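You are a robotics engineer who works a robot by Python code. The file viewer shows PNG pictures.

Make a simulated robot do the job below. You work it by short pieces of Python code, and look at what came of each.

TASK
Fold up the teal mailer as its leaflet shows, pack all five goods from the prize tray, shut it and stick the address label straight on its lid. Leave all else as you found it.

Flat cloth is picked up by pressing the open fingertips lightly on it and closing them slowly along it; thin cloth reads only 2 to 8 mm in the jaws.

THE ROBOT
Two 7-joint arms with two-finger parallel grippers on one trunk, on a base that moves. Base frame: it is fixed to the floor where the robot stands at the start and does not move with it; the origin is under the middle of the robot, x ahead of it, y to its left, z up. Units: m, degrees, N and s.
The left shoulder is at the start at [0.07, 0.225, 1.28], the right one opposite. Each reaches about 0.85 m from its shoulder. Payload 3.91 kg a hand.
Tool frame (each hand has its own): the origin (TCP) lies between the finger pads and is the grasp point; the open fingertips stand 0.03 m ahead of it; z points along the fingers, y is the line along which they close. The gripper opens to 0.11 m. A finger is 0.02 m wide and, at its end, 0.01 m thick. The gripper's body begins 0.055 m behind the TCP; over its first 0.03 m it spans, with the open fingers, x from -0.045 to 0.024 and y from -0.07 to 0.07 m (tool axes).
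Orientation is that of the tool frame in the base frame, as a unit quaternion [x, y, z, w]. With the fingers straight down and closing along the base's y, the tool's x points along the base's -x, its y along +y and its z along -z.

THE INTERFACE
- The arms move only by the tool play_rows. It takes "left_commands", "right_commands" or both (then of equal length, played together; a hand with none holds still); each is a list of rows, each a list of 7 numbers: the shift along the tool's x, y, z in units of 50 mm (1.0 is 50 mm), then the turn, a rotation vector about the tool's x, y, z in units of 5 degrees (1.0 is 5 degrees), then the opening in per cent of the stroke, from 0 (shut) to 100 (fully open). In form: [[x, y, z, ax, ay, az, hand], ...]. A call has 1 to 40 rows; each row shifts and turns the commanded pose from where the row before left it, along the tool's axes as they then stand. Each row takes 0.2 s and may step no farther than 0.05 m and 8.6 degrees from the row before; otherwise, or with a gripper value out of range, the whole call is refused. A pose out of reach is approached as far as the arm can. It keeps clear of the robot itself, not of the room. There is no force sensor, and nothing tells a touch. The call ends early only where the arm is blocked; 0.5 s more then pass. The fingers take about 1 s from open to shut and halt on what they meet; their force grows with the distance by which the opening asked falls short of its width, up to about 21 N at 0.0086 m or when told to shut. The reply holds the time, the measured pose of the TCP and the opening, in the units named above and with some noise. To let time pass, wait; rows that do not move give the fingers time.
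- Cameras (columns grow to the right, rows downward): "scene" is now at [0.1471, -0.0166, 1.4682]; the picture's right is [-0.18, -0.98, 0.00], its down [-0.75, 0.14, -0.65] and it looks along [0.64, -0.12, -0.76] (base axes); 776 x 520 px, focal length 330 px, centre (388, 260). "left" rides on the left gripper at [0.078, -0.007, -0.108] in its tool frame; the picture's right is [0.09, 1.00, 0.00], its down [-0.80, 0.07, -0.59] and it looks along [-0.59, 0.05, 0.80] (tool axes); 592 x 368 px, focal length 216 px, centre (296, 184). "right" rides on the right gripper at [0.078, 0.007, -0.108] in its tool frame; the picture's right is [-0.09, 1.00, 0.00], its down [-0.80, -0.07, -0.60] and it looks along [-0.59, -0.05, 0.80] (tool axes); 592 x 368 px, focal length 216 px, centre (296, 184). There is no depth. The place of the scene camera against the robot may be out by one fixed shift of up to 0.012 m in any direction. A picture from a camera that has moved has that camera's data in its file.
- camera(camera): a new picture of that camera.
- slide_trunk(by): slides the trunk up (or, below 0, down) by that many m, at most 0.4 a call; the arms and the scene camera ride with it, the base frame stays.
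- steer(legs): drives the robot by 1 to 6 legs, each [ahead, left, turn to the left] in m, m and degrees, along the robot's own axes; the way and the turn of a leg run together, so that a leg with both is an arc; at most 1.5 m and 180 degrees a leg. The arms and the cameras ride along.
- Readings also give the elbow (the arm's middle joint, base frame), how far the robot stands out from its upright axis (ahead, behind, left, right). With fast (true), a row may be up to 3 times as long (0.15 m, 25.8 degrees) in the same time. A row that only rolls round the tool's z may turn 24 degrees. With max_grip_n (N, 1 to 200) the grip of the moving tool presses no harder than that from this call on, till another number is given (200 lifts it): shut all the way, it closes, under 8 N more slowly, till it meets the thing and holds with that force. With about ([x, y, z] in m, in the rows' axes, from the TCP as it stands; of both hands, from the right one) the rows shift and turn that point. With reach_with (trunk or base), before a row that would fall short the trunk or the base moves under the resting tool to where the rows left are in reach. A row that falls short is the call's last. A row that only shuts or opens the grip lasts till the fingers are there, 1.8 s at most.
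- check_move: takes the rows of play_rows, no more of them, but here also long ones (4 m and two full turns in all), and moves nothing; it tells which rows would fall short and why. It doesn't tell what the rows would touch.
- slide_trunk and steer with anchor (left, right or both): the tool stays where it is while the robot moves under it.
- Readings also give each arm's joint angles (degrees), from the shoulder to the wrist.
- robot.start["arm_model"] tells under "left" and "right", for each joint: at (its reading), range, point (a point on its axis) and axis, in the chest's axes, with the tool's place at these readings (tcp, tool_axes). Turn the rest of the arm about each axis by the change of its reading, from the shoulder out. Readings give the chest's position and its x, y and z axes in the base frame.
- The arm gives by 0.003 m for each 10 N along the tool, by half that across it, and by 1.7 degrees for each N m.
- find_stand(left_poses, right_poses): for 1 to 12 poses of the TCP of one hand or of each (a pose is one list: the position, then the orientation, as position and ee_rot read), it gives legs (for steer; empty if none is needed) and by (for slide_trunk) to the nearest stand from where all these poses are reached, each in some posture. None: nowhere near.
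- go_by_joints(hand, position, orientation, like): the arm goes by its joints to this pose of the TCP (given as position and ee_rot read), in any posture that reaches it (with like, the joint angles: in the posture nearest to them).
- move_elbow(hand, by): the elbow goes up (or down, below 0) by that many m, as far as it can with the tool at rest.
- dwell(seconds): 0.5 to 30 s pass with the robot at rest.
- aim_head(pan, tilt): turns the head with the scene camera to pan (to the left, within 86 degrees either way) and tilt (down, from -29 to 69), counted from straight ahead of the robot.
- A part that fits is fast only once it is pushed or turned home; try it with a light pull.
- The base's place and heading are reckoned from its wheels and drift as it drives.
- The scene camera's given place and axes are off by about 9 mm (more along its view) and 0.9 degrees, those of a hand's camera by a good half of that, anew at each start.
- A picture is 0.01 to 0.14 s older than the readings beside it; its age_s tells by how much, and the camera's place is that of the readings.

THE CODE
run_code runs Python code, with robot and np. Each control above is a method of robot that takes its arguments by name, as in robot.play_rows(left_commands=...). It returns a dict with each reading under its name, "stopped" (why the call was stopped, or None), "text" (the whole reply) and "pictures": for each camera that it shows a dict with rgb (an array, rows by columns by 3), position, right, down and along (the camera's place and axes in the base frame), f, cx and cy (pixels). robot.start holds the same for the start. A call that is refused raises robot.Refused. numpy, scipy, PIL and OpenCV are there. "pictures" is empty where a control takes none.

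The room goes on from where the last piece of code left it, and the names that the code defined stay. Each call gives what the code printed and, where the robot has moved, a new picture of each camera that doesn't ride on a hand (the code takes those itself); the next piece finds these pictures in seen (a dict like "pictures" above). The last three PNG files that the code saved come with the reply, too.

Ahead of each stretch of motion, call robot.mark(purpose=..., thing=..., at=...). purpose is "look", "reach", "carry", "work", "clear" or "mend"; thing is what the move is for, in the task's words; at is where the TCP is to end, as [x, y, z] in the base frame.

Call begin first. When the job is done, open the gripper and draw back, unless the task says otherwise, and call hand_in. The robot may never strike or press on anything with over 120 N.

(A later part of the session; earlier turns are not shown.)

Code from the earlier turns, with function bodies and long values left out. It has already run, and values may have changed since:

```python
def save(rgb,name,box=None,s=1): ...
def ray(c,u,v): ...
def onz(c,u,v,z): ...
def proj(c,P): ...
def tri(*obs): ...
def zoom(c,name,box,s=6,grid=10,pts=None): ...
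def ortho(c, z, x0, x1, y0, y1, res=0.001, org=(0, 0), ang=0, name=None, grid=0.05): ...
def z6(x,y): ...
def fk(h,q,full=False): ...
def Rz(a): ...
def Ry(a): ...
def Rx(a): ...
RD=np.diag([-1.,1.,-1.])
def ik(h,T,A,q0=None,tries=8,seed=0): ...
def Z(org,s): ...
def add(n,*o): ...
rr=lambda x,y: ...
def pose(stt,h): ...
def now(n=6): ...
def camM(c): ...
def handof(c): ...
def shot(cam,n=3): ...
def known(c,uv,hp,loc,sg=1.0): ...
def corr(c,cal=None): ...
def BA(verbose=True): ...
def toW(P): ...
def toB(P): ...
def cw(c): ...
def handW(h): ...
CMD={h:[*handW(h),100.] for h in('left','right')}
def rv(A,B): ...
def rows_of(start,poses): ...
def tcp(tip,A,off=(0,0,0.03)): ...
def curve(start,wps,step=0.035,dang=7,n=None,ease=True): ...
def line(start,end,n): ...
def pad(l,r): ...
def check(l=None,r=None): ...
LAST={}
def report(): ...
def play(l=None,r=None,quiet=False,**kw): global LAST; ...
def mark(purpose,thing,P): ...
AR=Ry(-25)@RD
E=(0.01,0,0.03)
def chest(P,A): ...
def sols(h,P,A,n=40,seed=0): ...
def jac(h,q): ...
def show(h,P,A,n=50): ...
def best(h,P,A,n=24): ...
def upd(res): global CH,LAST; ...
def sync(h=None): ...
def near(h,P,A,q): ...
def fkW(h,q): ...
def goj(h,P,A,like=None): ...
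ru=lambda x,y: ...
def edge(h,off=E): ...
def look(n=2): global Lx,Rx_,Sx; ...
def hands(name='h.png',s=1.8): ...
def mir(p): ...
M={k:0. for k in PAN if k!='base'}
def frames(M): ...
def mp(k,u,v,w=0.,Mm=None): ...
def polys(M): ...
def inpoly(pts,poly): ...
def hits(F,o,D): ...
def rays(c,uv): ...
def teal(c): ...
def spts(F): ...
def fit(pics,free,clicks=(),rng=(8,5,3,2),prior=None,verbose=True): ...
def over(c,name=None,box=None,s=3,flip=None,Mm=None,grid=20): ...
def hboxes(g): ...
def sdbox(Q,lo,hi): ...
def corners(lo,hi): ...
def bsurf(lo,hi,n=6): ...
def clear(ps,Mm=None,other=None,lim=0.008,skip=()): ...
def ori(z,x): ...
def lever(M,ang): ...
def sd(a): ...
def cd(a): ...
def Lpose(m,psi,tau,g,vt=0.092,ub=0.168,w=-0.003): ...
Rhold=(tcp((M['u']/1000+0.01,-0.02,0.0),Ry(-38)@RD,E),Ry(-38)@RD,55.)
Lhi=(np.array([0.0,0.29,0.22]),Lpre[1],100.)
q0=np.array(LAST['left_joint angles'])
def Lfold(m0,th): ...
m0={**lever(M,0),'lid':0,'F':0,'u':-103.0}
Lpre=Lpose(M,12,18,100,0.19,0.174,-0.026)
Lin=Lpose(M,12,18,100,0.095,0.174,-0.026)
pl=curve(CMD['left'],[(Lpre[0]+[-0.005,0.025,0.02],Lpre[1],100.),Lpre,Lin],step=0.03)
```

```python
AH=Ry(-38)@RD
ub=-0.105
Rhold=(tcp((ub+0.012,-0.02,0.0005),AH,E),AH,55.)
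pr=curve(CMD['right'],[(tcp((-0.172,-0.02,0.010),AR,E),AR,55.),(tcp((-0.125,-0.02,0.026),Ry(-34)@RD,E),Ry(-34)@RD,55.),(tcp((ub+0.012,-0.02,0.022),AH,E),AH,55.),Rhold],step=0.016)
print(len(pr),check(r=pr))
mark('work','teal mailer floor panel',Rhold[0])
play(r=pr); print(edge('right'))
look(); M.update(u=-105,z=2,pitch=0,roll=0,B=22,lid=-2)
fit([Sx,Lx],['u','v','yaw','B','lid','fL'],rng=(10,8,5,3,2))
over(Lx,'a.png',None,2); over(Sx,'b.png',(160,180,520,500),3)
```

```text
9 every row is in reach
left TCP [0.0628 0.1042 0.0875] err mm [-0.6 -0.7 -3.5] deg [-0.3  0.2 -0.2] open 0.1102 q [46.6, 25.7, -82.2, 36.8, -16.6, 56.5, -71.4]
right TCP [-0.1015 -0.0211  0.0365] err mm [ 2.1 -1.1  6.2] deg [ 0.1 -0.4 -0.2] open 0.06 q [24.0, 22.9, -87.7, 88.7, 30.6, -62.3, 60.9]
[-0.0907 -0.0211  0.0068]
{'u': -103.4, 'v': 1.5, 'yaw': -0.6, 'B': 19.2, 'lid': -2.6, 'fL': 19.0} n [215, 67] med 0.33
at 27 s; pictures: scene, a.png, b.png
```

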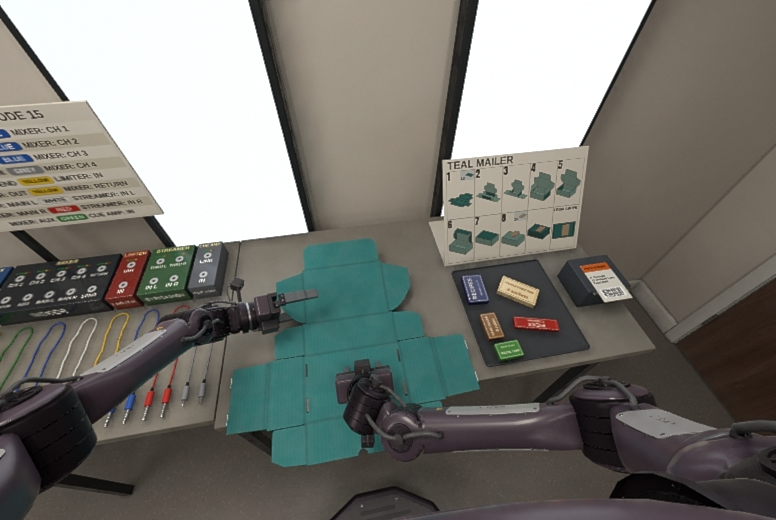

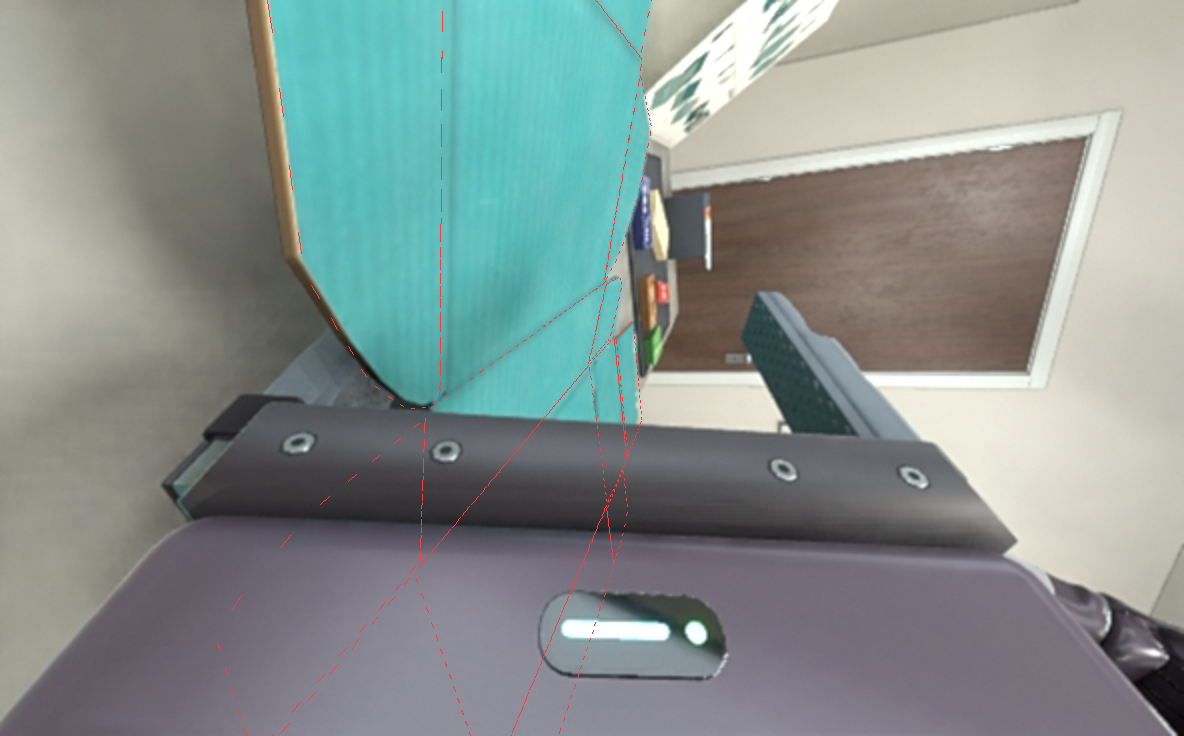

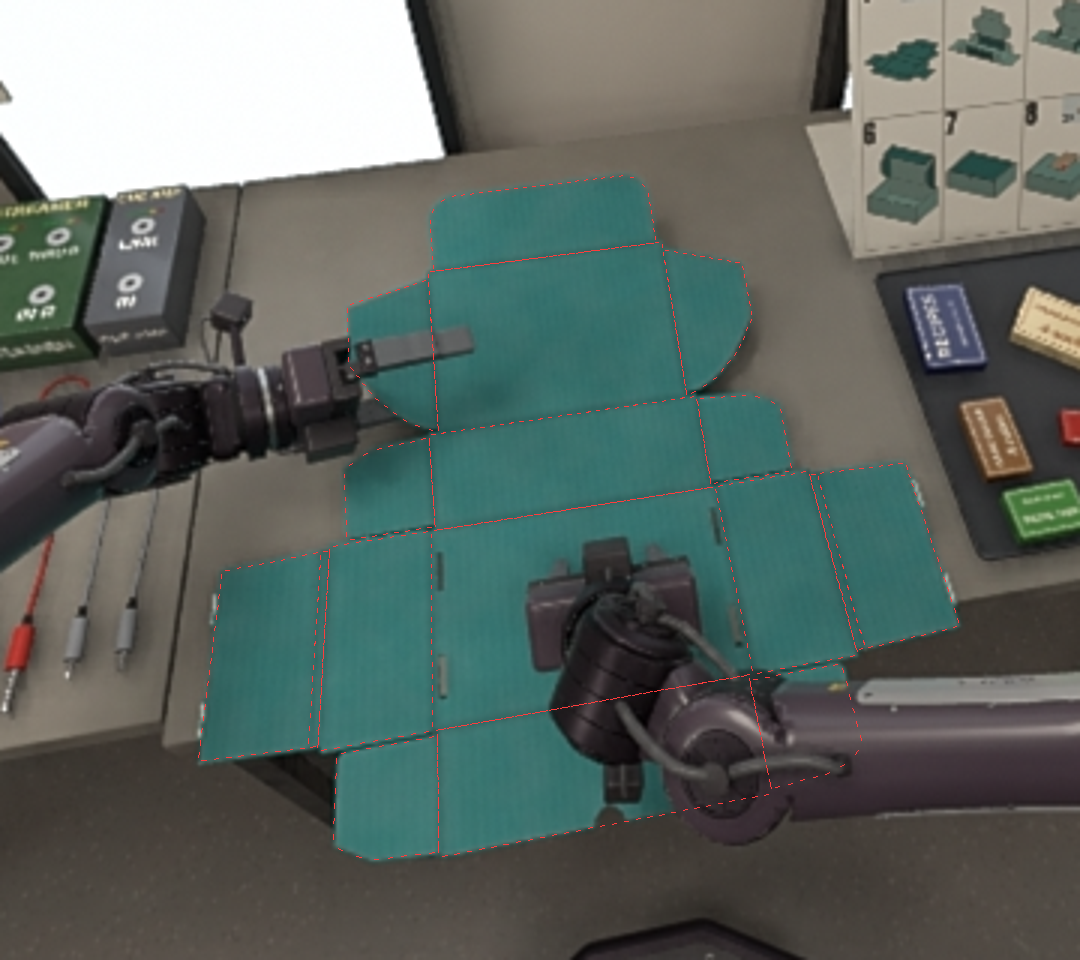

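```python
def Lfold(m0,th):
    T=[12,30,50,70,90,110,130]
    psi=np.interp(th,T,[12,8,2,-5,-11,-16,-20]); tau=np.interp(th,T,[16,13,11,10,10,10,10]); g=np.interp(th,T,[100,80,50,35,32,32,32]); lag=np.interp(th,T,[0,0,2,8,16,26,38])
    ub=np.interp(th,T,[.173,.172,.172,.173,.174,.175,.176]); vt=np.interp(th,T,[.094,.094,.094,.095,.096,.097,.098])
    m={**m0,'B':th}; R,t=frames(m)['B']; d=np.array([sd(psi)*cd(tau),-cd(psi)*cd(tau),-sd(tau)])
    A=ori(d,(1,0,0))@Rz(-lag); tip=np.array([ub+(0.16-vt)*np.tan(np.radians(psi)),vt,-0.003-0.01*sd(lag)])
    return (tcp(R@tip+t,R@A,(0,-g/100*.055,.03)),R@A,float(g)),m
m0={**M,'lid':0}
ths=list(np.arange(24,113,5.5))+[115]
pl=[Lfold(m0,th)[0] for th in ths]
Rh2=(Rhold[0]+[0,0,0.0015],AH,55.)
for th in(90,115,125): ps,m=Lfold(m0,th); print(clear(ps,m,Rh2,lim=0.004),clear(Rh2,m,lim=0.02))
print(np.abs(np.array(rows_of(CMD['left'],pl))).max(0))
mark('work','teal mailer back wall',pl[-1][0])
play(l=pl,r=[Rh2])
look(); M.update(B=115,lid=0)
fit([Sx,Lx],['u','v','yaw','B','lid','fL'],rng=(10,8,5,3,2))
over(Lx,'a.png',None,2); over(Sx,'b.png',(160,180,520,500),3)
```

```text
[('tip-', 'B', 2), ('tip-', 'lid', 1), ('tip-', 'fL', 1), ('fin-', 'fL', 4)] [('tip+', 'base', 1), ('tip-', 'base', 1), ('fin+', 'base', 17), ('fin-', 'base', 17), ('tip+', 'table', 1), ('tip-', 'table', 1), ('fin+', 'table', 18), ('fin-', 'table', 18)]
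[('tip-', 'B', 0), ('tip-', 'eBL', 2), ('fin-', 'eBL', 4), ('tip-', 'lid', 2), ('tip-', 'fL', 3), ('body', 'fL', -3)] [('tip+', 'base', 1), ('tip-', 'base', 1), ('fin+', 'base', 17), ('fin-', 'base', 17), ('tip+', 'table', 1), ('tip-', 'table', 1), ('fin+', 'table', 18), ('fin-', 'table', 18)]
[('tip-', 'B', 0), ('tip-', 'eBL', 1), ('fin-', 'eBL', 3), ('tip-', 'lid', 3), ('body', 'fL', -7)] [('tip+', 'base', 1), ('tip-', 'base', 1), ('fin+', 'base', 17), ('fin-', 'base', 17), ('motor', 'lid', 1), ('wrist', 'lid', 8), ('wrist', 'tuck', 10), ('tip+', 'table', 1), ('tip-', 'table', 1), ('fin+', 'table', 18), ('fin-', 'table', 18)]
[ 0.29787  0.15239  0.19571  1.37235  0.18079  2.01588 86.66667]
Traceback (most recent call last):
  File "code32", line 16, in <module>
    play(l=pl,r=[Rh2])
    ~~~~^^^^^^^^^^^^^^
  File "code15", line 54, in play
    res=robot.play_rows(**k); LAST=res
Refused: row 1 steps farther than a row can; nothing moved
at 27 s; pictures: scene
```

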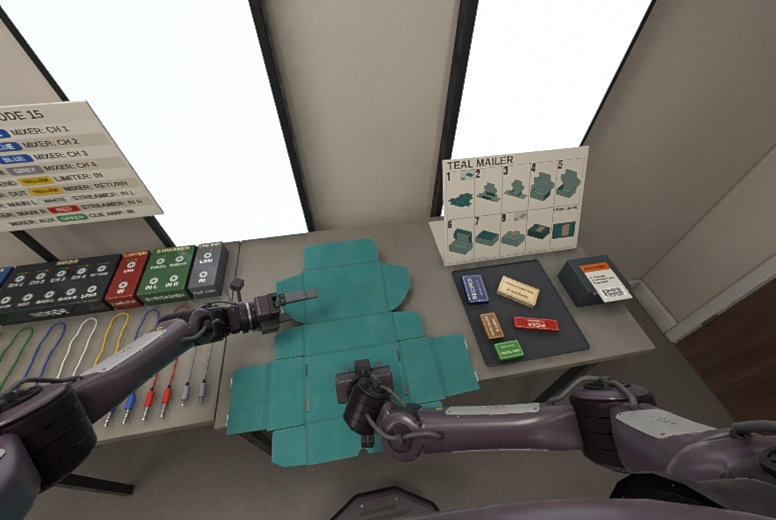

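```python
def split(l,r):
    l,r=pad(l,r); hs=[(h,p_) for h,p_ in(('left',l),('right',r)) if p_]; out={h:[] for h,_ in hs}; prev={h:CMD[h] for h,_ in hs}
    for i in range(len(hs[0][1])):
        n=1
        for h,p_ in hs: n=max(n,int(np.ceil(np.linalg.norm(p_[i][0]-prev[h][0])/0.049)),int(np.ceil(np.degrees(np.linalg.norm(rv(prev[h][1],p_[i][1])))/8.5)))
        for h,p_ in hs: out[h]+=line(prev[h],p_[i],n); prev[h]=p_[i]
    return out.get('left'),out.get('right')
_play=play
def play(l=None,r=None,**kw):
    ok=_play(*split(l,r),**kw); upd(LAST); return ok
def Lfold(m0,th):
    T=[12,30,50,70,90,110,130]
    psi=np.interp(th,T,[12,8,2,-5,-10,-14,-17]); tau=np.interp(th,T,[17,14,12,12,12,12,12]); g=np.interp(th,T,[100,80,50,35,32,32,32]); lag=np.interp(th,T,[0,0,2,8,15,23,33])
    ub=np.interp(th,T,[.173,.172,.172,.172,.172,.172,.172]); vt=np.interp(th,T,[.094,.094,.094,.095,.096,.097,.098])
    m={**m0,'B':th}; R,t=frames(m)['B']; d=np.array([sd(psi)*cd(tau),-cd(psi)*cd(tau),-sd(tau)])
    A=ori(d,(1,0,0))@Rz(-lag); tip=np.array([ub+(0.16-vt)*np.tan(np.radians(psi)),vt,-0.003-0.01*sd(lag)])
    return (tcp(R@tip+t,R@A,(0,-g/100*.055,.03)),R@A,float(g)),m
pl=[Lfold(m0,th)[0] for th in ths]
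ps,m=Lfold(m0,115); print(clear(ps,m,Rh2,lim=0.004),check(l=pl))
play(l=pl,r=[Rh2])
look(); M.update(B=115,lid=0)
fit([Sx,Lx],['u','v','yaw','B','lid','fL'],rng=(10,8,5,3,2))
over(Lx,'a.png',None,2); over(Sx,'b.png',(160,180,520,500),3)
```

```text
[('tip-', 'B', 0), ('tip-', 'eBL', 1), ('fin-', 'eBL', 2), ('tip-', 'lid', 3), ('tip-', 'fL', 3), ('body', 'fL', 1)] every row is in reach
left TCP [-0.0767  0.1219  0.0869] err mm [3.5 0.3 4.5] deg [ 0.7 -0.5 -0.1] open 0.0362 q [37.9, 46.3, -99.1, 69.4, 23.5, 48.7, -126.3]
right TCP [-0.103  -0.0205  0.0336] err mm [ 0.6 -0.5  1.8] deg [-0.1 -0.  -0.1] open 0.06 q [23.6, 22.8, -87.2, 88.5, 29.9, -62.2, 61.0]
{'u': -119.8, 'v': -9.7, 'yaw': 13.4, 'B': 119.9, 'lid': -9.5, 'fL': 19.0} n [89, 9] med 0.59
at 31 s; pictures: scene, a.png, b.png
```

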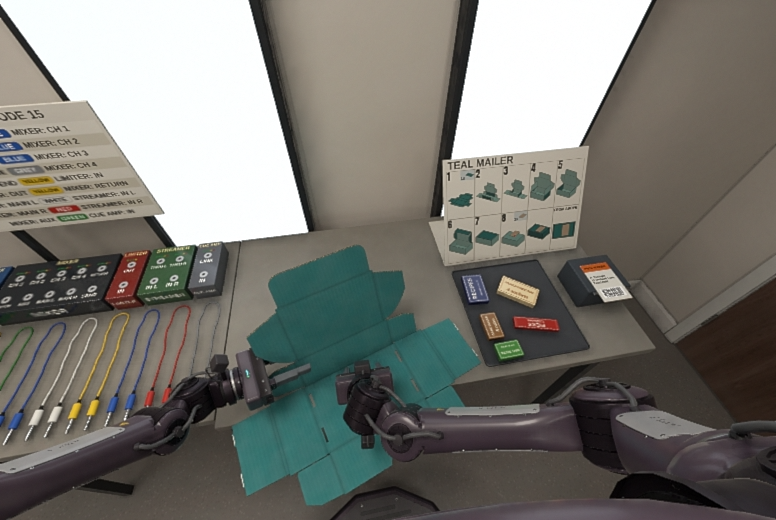

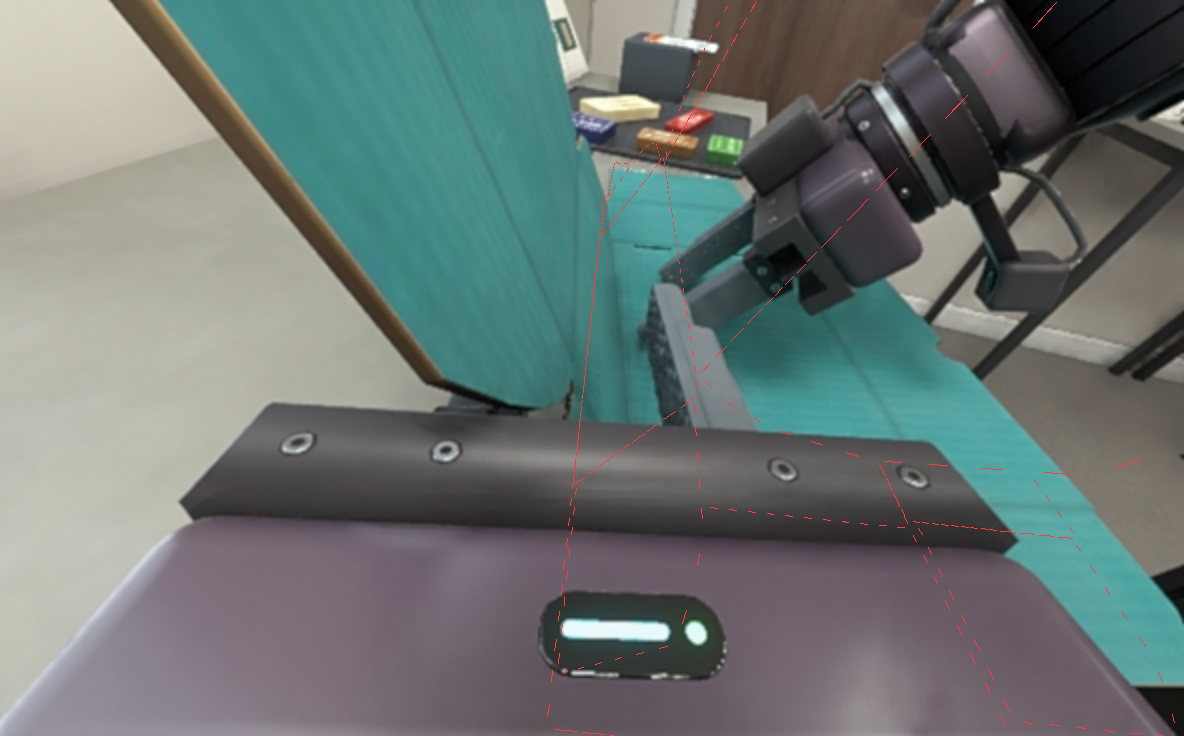

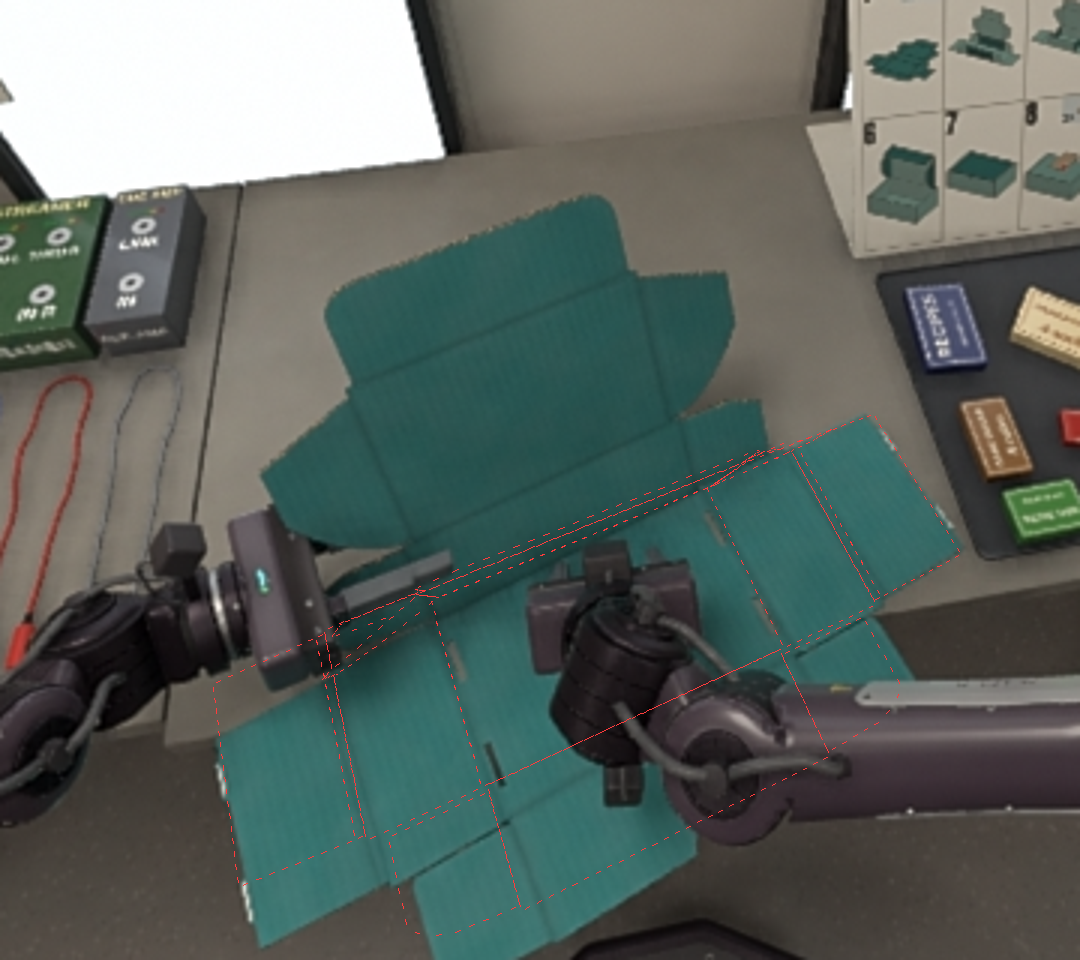

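```python
zz=Z((160,180),3)
M.update(u=-125,v=-5,yaw=17,B=85,lid=0,fL=15)
cl=[(Sx,zz(262,946),'iL',(-.068,.2775)),(Sx,zz(217,737),'iL',(.068,.2775)),(Sx,zz(961,549),'iR',(-.068,-.2775)),(Sx,zz(868,416),'iR',(.068,-.2775)),(Sx,zz(510,822),'base',(-.075,.114)),(Sx,zz(797,655),'base',(-.075,-.114)),
(Sx,zz(352,392),'lid',(.2975,.105)),(Sx,zz(634,273),'lid',(.2975,-.105)),(Sx,zz(412,545),'lid',(.152,.105)),(Sx,zz(678,418),'lid',(.152,-.105)),(Sx,zz(260,476),'fL',(.267,.174)),(Sx,zz(727,273),'fR',(.267,-.174))]
fit([Sx,Lx,Rx_],['u','v','yaw','B','lid','fL','eBL','tuck'],cl,rng=(4,3,2))
over(Lx,'a.png',None,2); over(Sx,'b.png',(200,220,520,520),4); over(Rx_,'c.png',None,2,True)
print(clear(CMD['left'],M,lim=0.006))
```

```text
{'u': -136.5, 'v': -15.4, 'yaw': 17.8, 'B': 65.4, 'lid': 3.0, 'fL': 10.2, 'eBL': -8.1, 'tuck': 2.3} n [213, 71, 31] med 0.51
[('tip-', 'B', 5), ('fin-', 'B', 6), ('motor', 'eBL', -5), ('tip-', 'lid', -1), ('fin-', 'lid', -1), ('tip-', 'fL', 1), ('fin-', 'fL', -1), ('body', 'fL', 5)]
at 31 s; pictures: a.png, b.png, c.png
```

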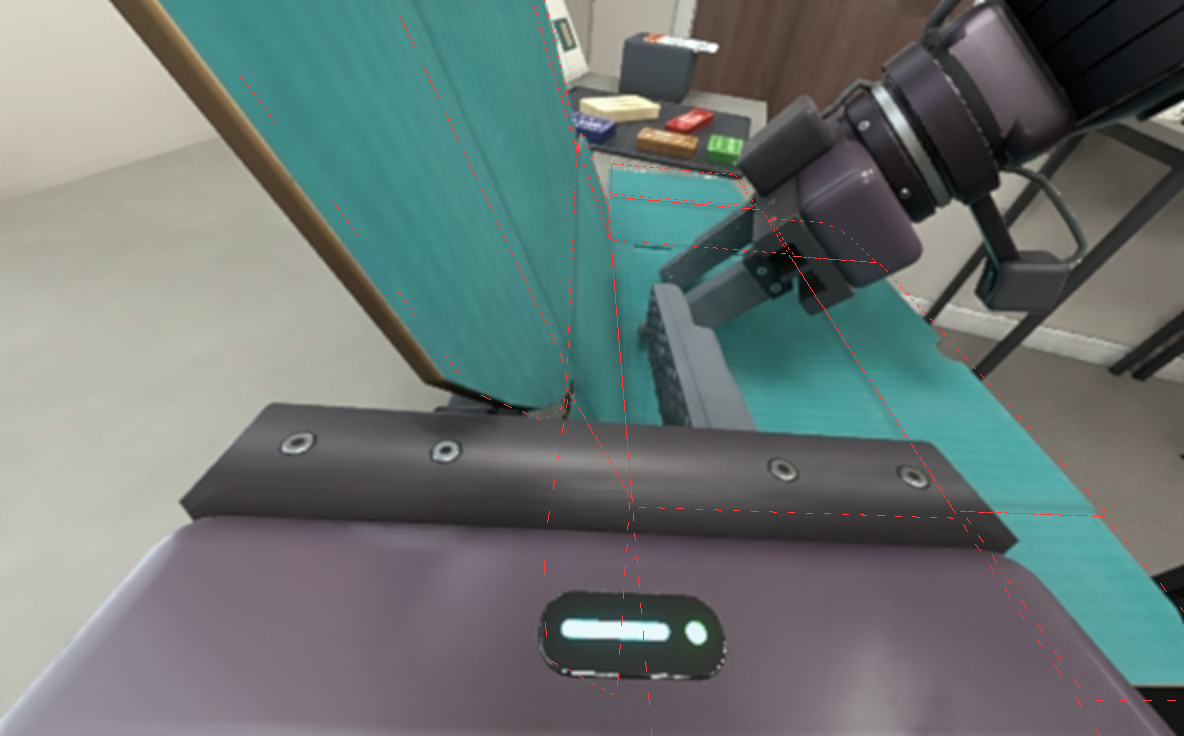

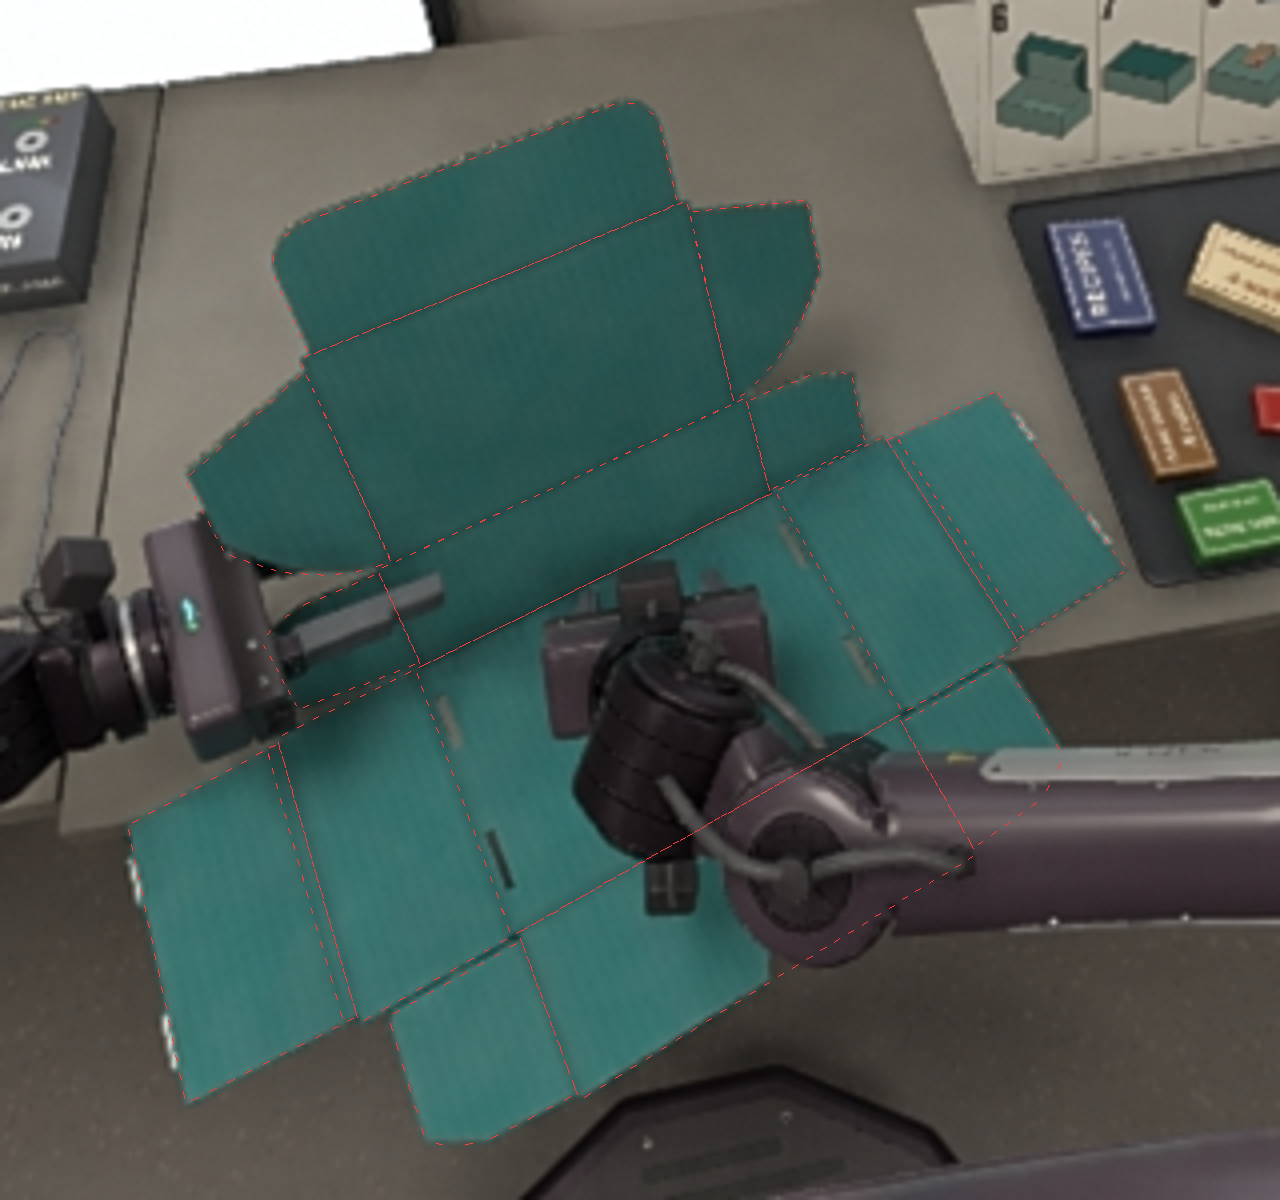

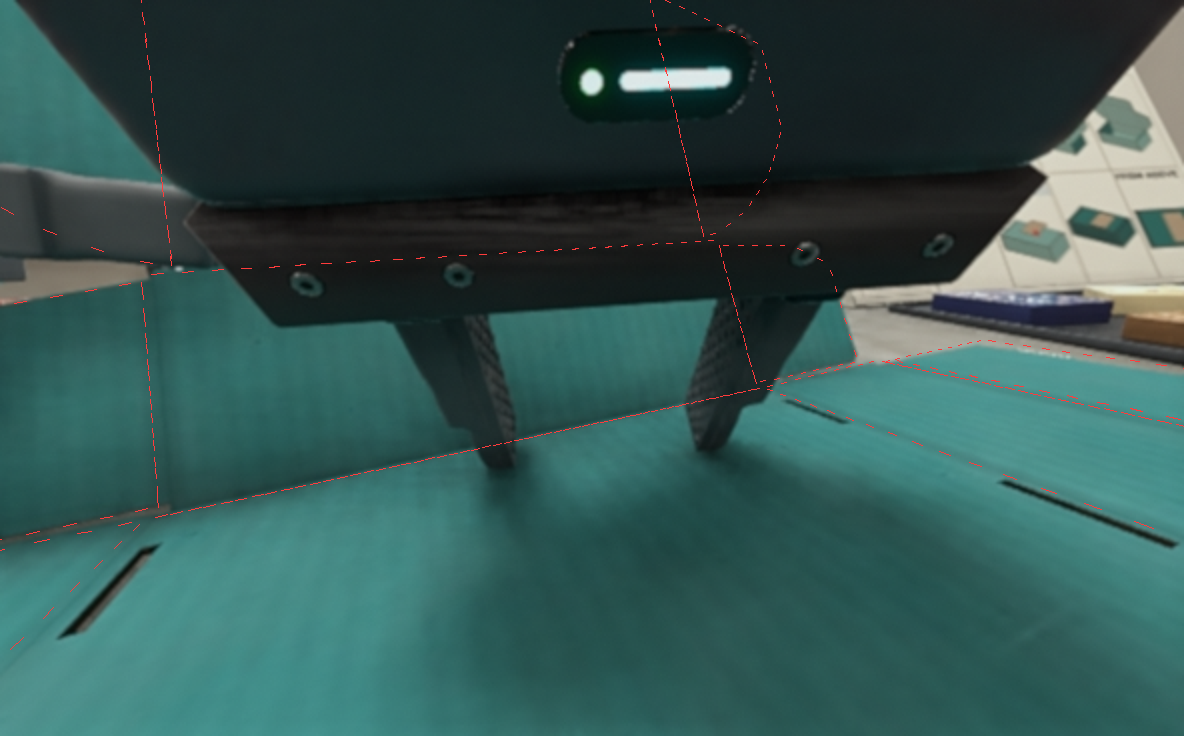

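```python
def Lwall(m,th,psi,tau,g,lag=0,ub=0.172,vt=0.094,w=-0.003):
    m={**m,'B':th}; R,t=frames(m)['B']; d=np.array([sd(psi)*cd(tau),-cd(psi)*cd(tau),-sd(tau)])
    A=ori(d,(1,0,0))@Rz(-lag); tip=np.array([ub+(0.16-vt)*np.tan(np.radians(psi)),vt,w-0.01*sd(lag)])
    return (tcp(R@tip+t,R@A,(0,-g/100*.055,.03)),R@A,float(g))
R_,t_=frames(M)['B']; P,A,g=CMD['left']; print('finger in wall frame',R_.T@(P+A@[0,-g/100*.055,.03]-t_),R_.T@A[:,2])
tg=Lwall(M,42,0,8,45)
pl=line(CMD['left'],tg,7)
for i,p_ in enumerate(pl): print(clear(p_,{**M,'B':max(48,65-23*(i+1)/7)},CMD['right'],lim=0.003))
print(check(l=pl))
mark('mend','teal mailer back wall',tg[0])
play(l=pl)
look(); M.update(B=50,eBL=0,fL=8)
fit([Sx,Lx,Rx_],['u','v','yaw','B','lid','fL','eBL','tuck'],rng=(12,8,5,3,2))
over(Lx,'a.png',None,2); over(Sx,'b.png',(200,220,520,520),4)
```

```text
finger in wall frame [ 0.1596928   0.08332024 -0.00235814] [-0.13302458 -0.99028227 -0.04056452]
[('motor', 'eBL', -2), ('tip-', 'lid', 0), ('fin-', 'lid', 0), ('tip-', 'fL', 0), ('fin-', 'fL', 0)]
[('motor', 'eBL', 1), ('tip-', 'lid', 1), ('fin-', 'lid', 2), ('tip-', 'fL', 1), ('fin-', 'fL', 2)]
[('tip-', 'lid', 2), ('tip-', 'fL', 2), ('fin-', 'fL', 3)]
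[('tip-', 'lid', 3), ('tip-', 'fL', 3)]
[]
[]
[]
every row is in reach
left TCP [-0.0508  0.1376  0.0857] err mm [-1.4 -1.2 -0.3] deg [-0.2  0.1  0.1] open 0.05 q [27.5, 44.8, -79.9, 65.8, 13.0, 51.0, -86.1]
right TCP [-0.1028 -0.0203  0.0335] err mm [ 0.8 -0.3  1.7] deg [-0.1 -0.  -0.1] open 0.0603 q [23.6, 22.8, -87.2, 88.5, 29.9, -62.2, 61.0]
{'u': -139.3, 'v': -21.1, 'yaw': 21.5, 'B': 46.4, 'lid': 2.7, 'fL': -10.6, 'eBL': -4.4, 'tuck': -7.1} n [201, 23, 21] med 0.46
at 33 s; pictures: scene, a.png, b.png
```

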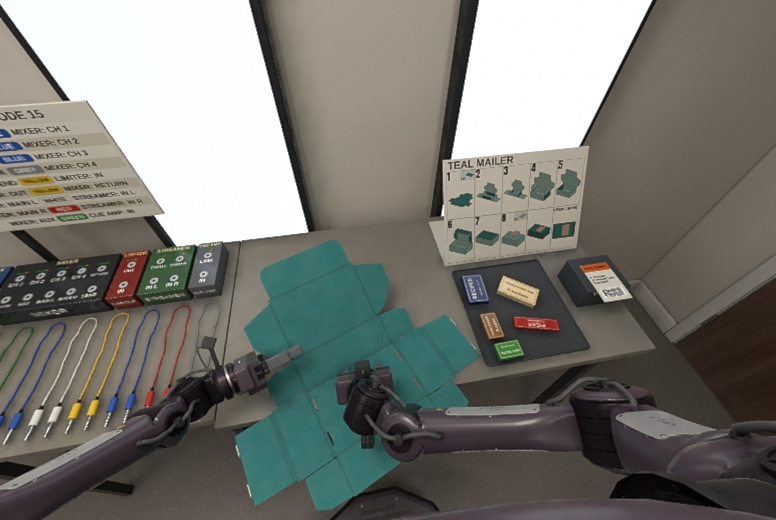

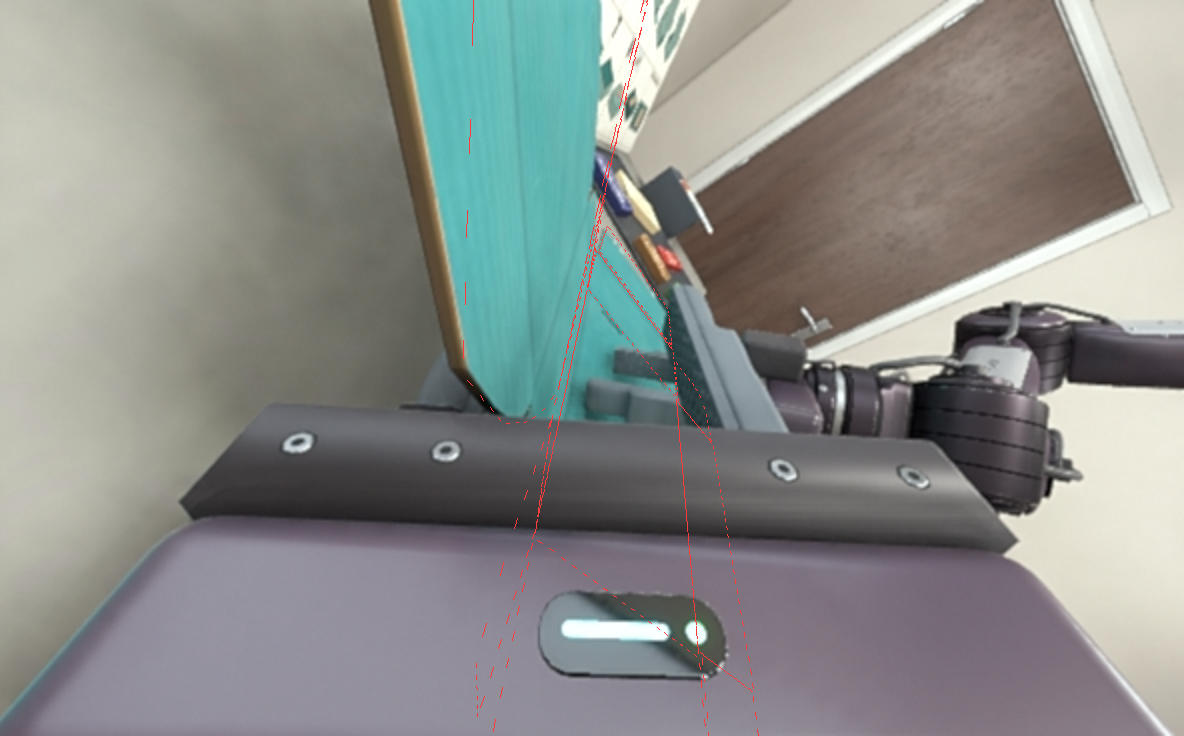

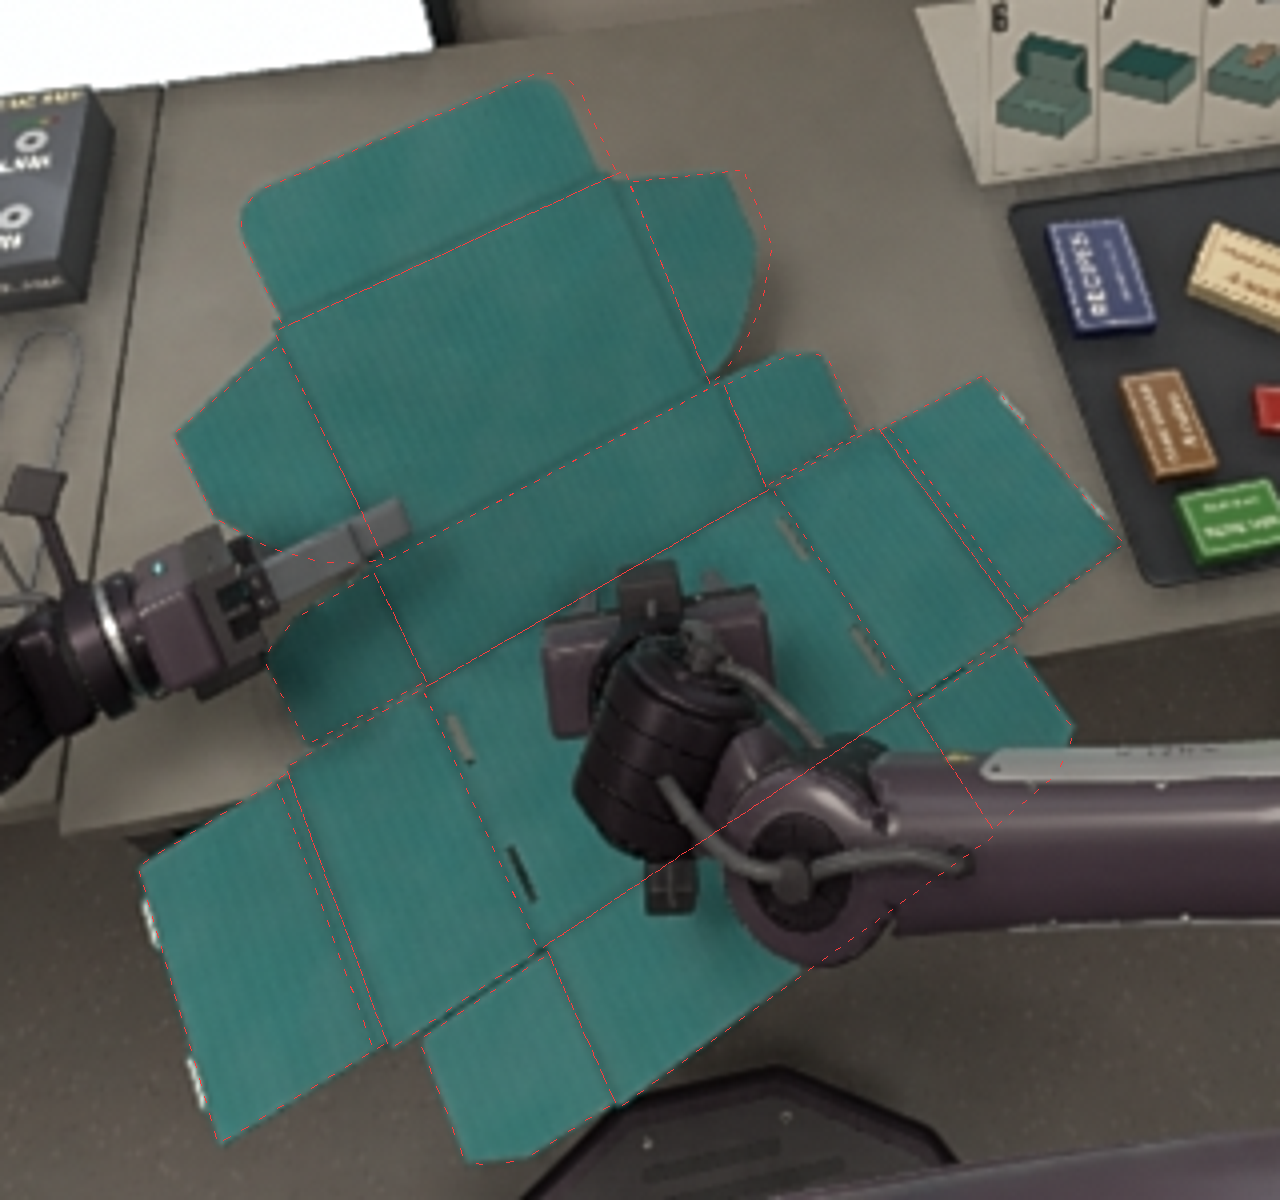

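```python
zz=Z((200,220),4); M.update(fL=5,tuck=0)
cl=[(Sx,zz(222,1142),'iL',(-.068,.2775)),(Sx,zz(139,866),'iL',(.068,.2775)),(Sx,zz(1120,545),'iR',(-.068,-.2775)),(Sx,zz(983,376),'iR',(.068,-.2775)),
(Sx,zz(277,324),'lid',(.2975,.105)),(Sx,zz(612,176),'lid',(.2975,-.105)),(Sx,zz(176,435),'fL',(.267,.174)),(Sx,zz(727,172),'fR',(.267,-.174)),(Lx,(463/2,370/2),'fL',(.215,.174))]
fit([Sx,Lx,Rx_],['u','v','yaw','B','lid','fL','eBL','tuck','fR'],cl,rng=(4,3,2))
over(Lx,'a.png',None,2); over(Sx,'b.png',(200,220,520,520),4)
R_,t_=frames(M)['B']; P,A=handW('left'); g=45; print('finger in wall frame',R_.T@(P+A@[0,-g/100*.055,.03]-t_),R_.T@A[:,2],R_.T@A[:,1])
print(clear(CMD['left'],M,lim=0.01))
```

```text
{'u': -139.3, 'v': -21.2, 'yaw': 21.5, 'B': 36.6, 'lid': -0.7, 'fL': 12.8, 'eBL': 10.7, 'tuck': 8.4, 'fR': 5.7} n [218, 39, 25] med 0.38
finger in wall frame [0.17869403 0.08791128 0.00069281] [-0.0361908  -0.99439255 -0.09936644] [-0.09607973 -0.09550873  0.99078089]
[('motor', 'eBL', 1), ('tip-', 'lid', -3), ('fin-', 'lid', 5), ('tip-', 'fL', -3), ('fin-', 'fL', -1), ('body', 'fL', 4)]
at 33 s; pictures: a.png, b.png
```

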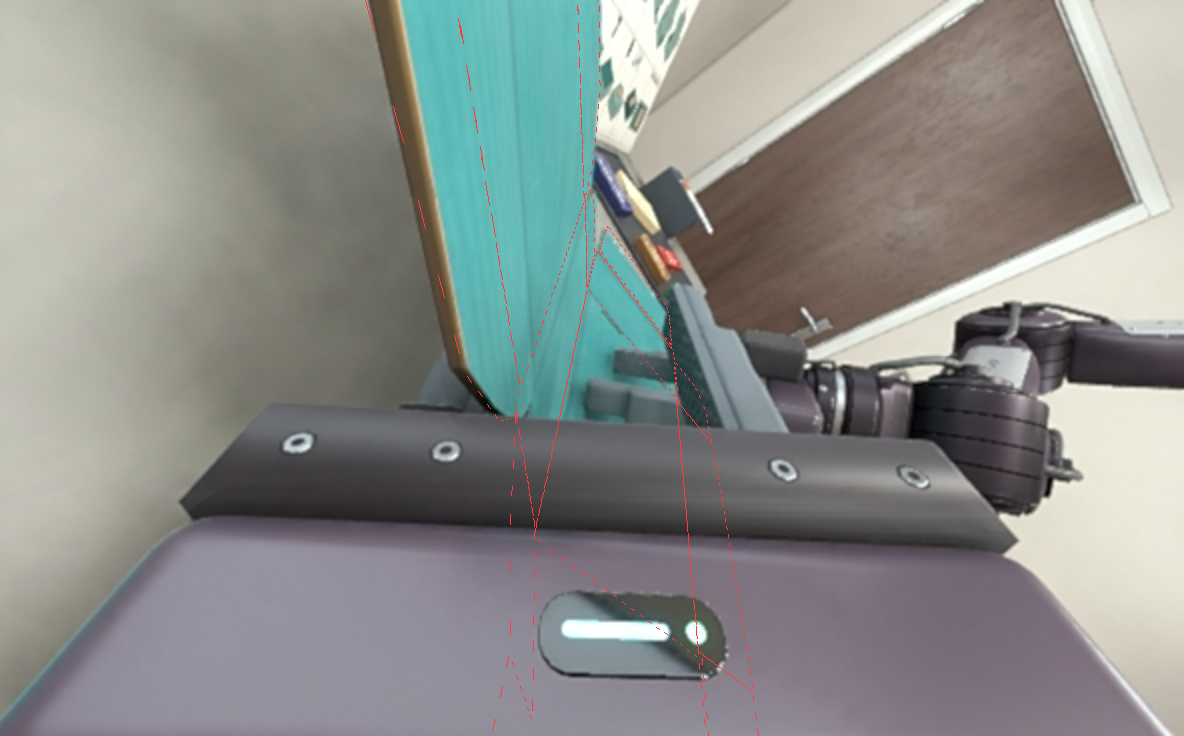

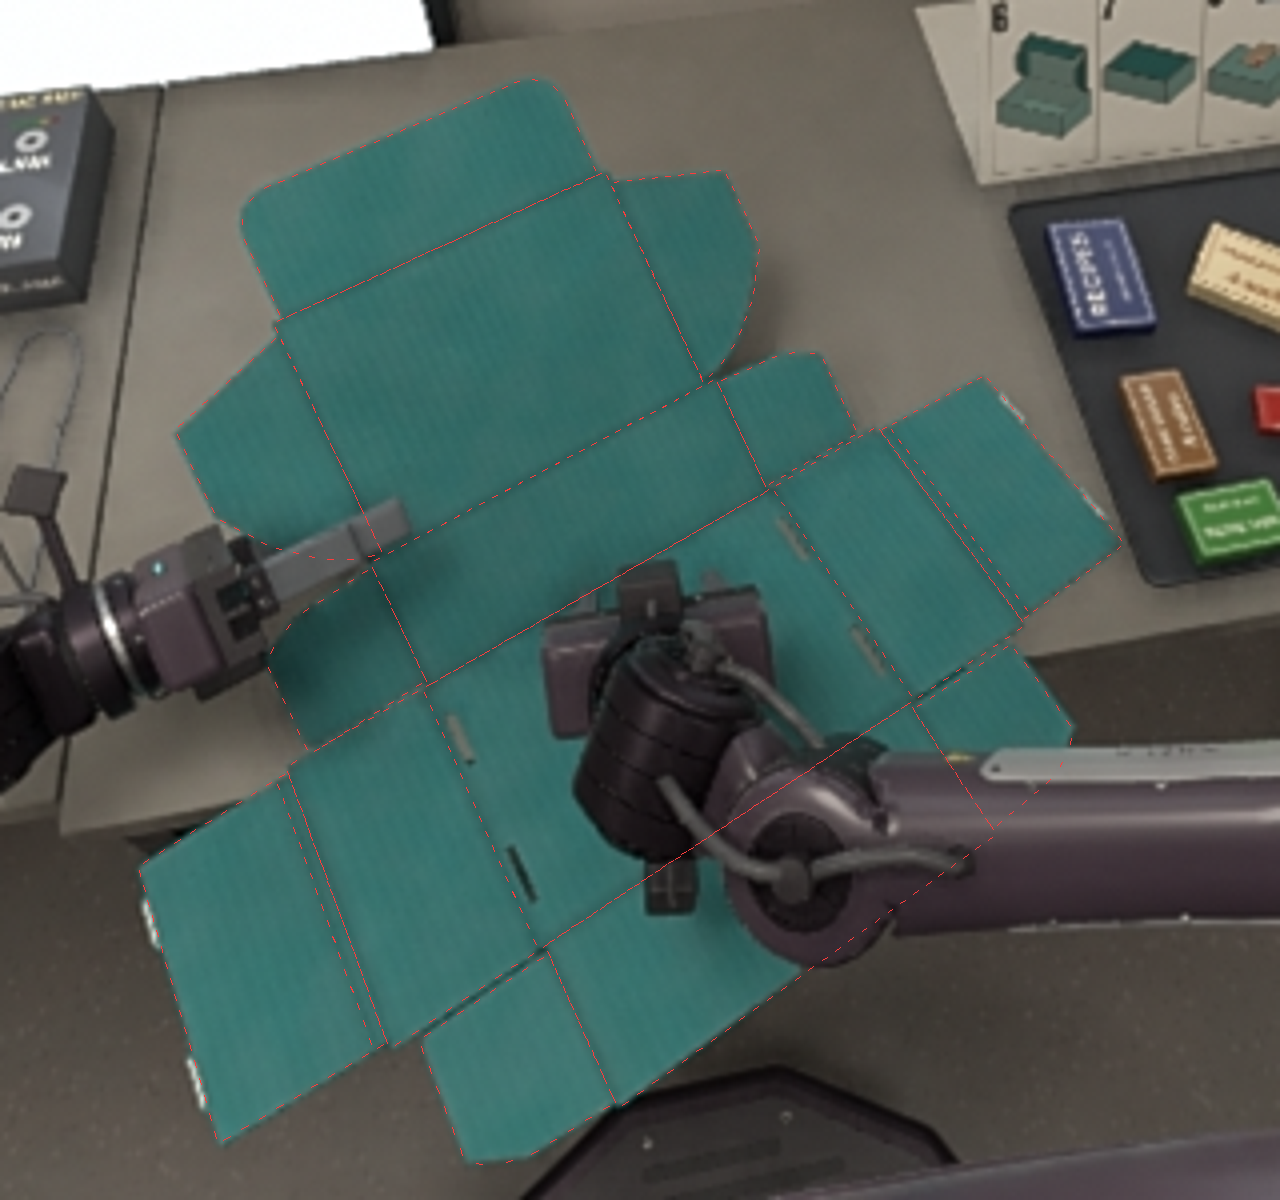

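```python
M.update(B=39,eBL=0,tuck=0,fR=0,lid=0)
def hold(m,a,b,pitch,g,z,yaw=0):
    A=Rz(m['yaw']+yaw)@Ry(-pitch)@RD; p_=mp('base',a,b,0,m); p_[2]=z
    return (tcp(p_,A,E),A,float(g))
Rhold=hold(M,0.008,-0.035,46,100,-0.003)
def Lfold(m0,th):
    T=[30,50,70,90,110,125,140]
    f=lambda y: float(np.interp(th,T,y))
    return Lwall(m0,th,f([0,-1,-5,-9,-12,-13,-13]),f([8,9,11,12,13,15,18]),f([45,42,34,30,30,30,30]),f([0,3,9,16,24,31,40]),f([.174,.173,.172,.172,.172,.172,.172]),f([.092,.093,.095,.096,.097,.098,.098])),{**m0,'B':th}
for th in(45,70,90,110,125,135):
    ps,m=Lfold(M,th); print(th,ps[0].round(3),clear(ps,m,Rhold,lim=0.004),'| R',clear(Rhold,m,lim=0.012,skip=['base']))
pr=curve(CMD['right'],[(CMD['right'][0]+[-0.002,0,0.014],AH,60.),hold(M,0.008,-0.035,46,100,0.018),Rhold],step=0.014,dang=6)
print(len(pr),check(r=pr)); print(check(r=pr,l=[CMD['left']]*len(pr)+[Lfold(M,th)[0] for th in range(45,136,6)]))
```

```text
45 [-0.064  0.136  0.089] [('tip-', 'lid', 1), ('tip-', 'fL', 1), ('fin-', 'fL', 2)] | R [('tip+', 'table', -4), ('tip-', 'table', -4), ('fin+', 'table', 11), ('fin-', 'table', 11)]
70 [-0.1    0.124  0.1  ] [('tip-', 'lid', 1), ('tip-', 'fL', 1), ('fin-', 'fL', 1)] | R [('tip+', 'table', -4), ('tip-', 'table', -4), ('fin+', 'table', 11), ('fin-', 'table', 11)]
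90 [-0.129  0.113  0.098] [('tip-', 'B', 2), ('tip-', 'lid', 1), ('tip-', 'fL', 1), ('fin-', 'fL', 2)] | R [('tip+', 'table', -4), ('tip-', 'table', -4), ('fin+', 'table', 11), ('fin-', 'table', 11)]
110 [-0.157  0.102  0.088] [('tip-', 'B', 0), ('tip-', 'eBL', 3), ('fin-', 'eBL', 4), ('tip-', 'lid', 1), ('tip-', 'fL', 2), ('fin-', 'fL', 2)] | R [('tip+', 'table', -4), ('tip-', 'table', -4), ('fin+', 'table', 11), ('fin-', 'table', 11)]
125 [-0.175  0.094  0.075] [('tip-', 'B', 0), ('tip-', 'eBL', 2), ('fin-', 'eBL', 3), ('tip-', 'lid', 1), ('tip-', 'fL', 2), ('fin-', 'fL', 2), ('body', 'fL', 4)] | R [('tip+', 'table', -4), ('tip-', 'table', -4), ('fin+', 'table', 11), ('fin-', 'table', 11)]
135 [-0.186  0.089  0.064] [('tip-', 'B', 0), ('tip-', 'eBL', 2), ('fin-', 'eBL', 2), ('tip-', 'lid', 1), ('tip-', 'fL', 1), ('fin-', 'fL', 2), ('body', 'fL', 3)] | R [('motor', 'lid', -3), ('wrist', 'lid', 2), ('wrist', 'tuck', 2), ('tip+', 'table', -4), ('tip-', 'table', -4), ('fin+', 'table', 11), ('fin-', 'table', 11)]
8 every row is in reach
every row is in reach
at 33 s; pictures: scene
```

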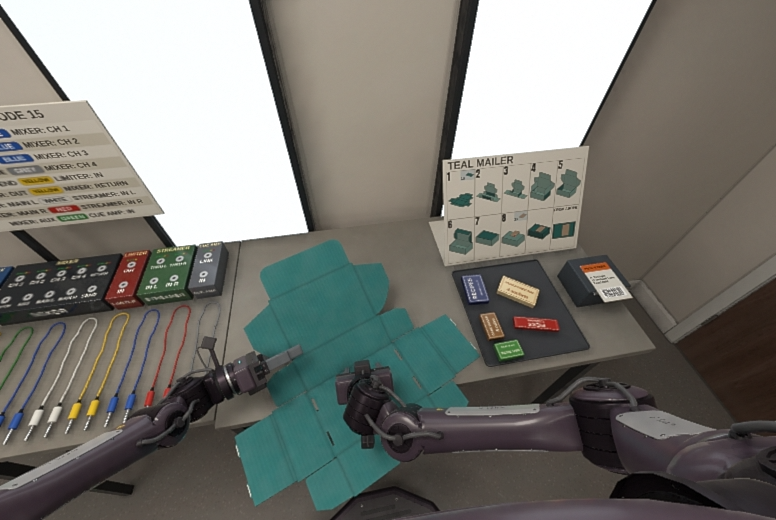

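```python
mark('mend','teal mailer floor panel',Rhold[0])
play(r=pr); print(edge('right'))
look(); fit([Sx,Lx,Rx_],['u','v','yaw','B','lid','fL'],rng=(8,5,3,2))
over(Lx,'a.png',None,2); over(Sx,'b.png',(200,220,520,520),3)
```

```text
left TCP [-0.0519  0.1378  0.0854] err mm [-2.4 -1.  -0.6] deg [-0.1 -0.1  0. ] open 0.05 q [27.6, 44.7, -79.9, 65.7, 13.0, 51.0, -86.2]
right TCP [-0.1334 -0.056   0.0311] err mm [-0.7  0.1  6.1] deg [ 0.3 -0.7 -0.3] open 0.1098 q [26.2, 36.8, -98.1, 95.8, 32.7, -40.3, 53.4]
[-0.1195 -0.0506  0.0033]
{'u': -142.1, 'v': -23.8, 'yaw': 22.1, 'B': 36.7, 'lid': 1.4, 'fL': 18.9} n [222, 30, 45] med 0.25
at 35 s; pictures: scene, a.png, b.png
```

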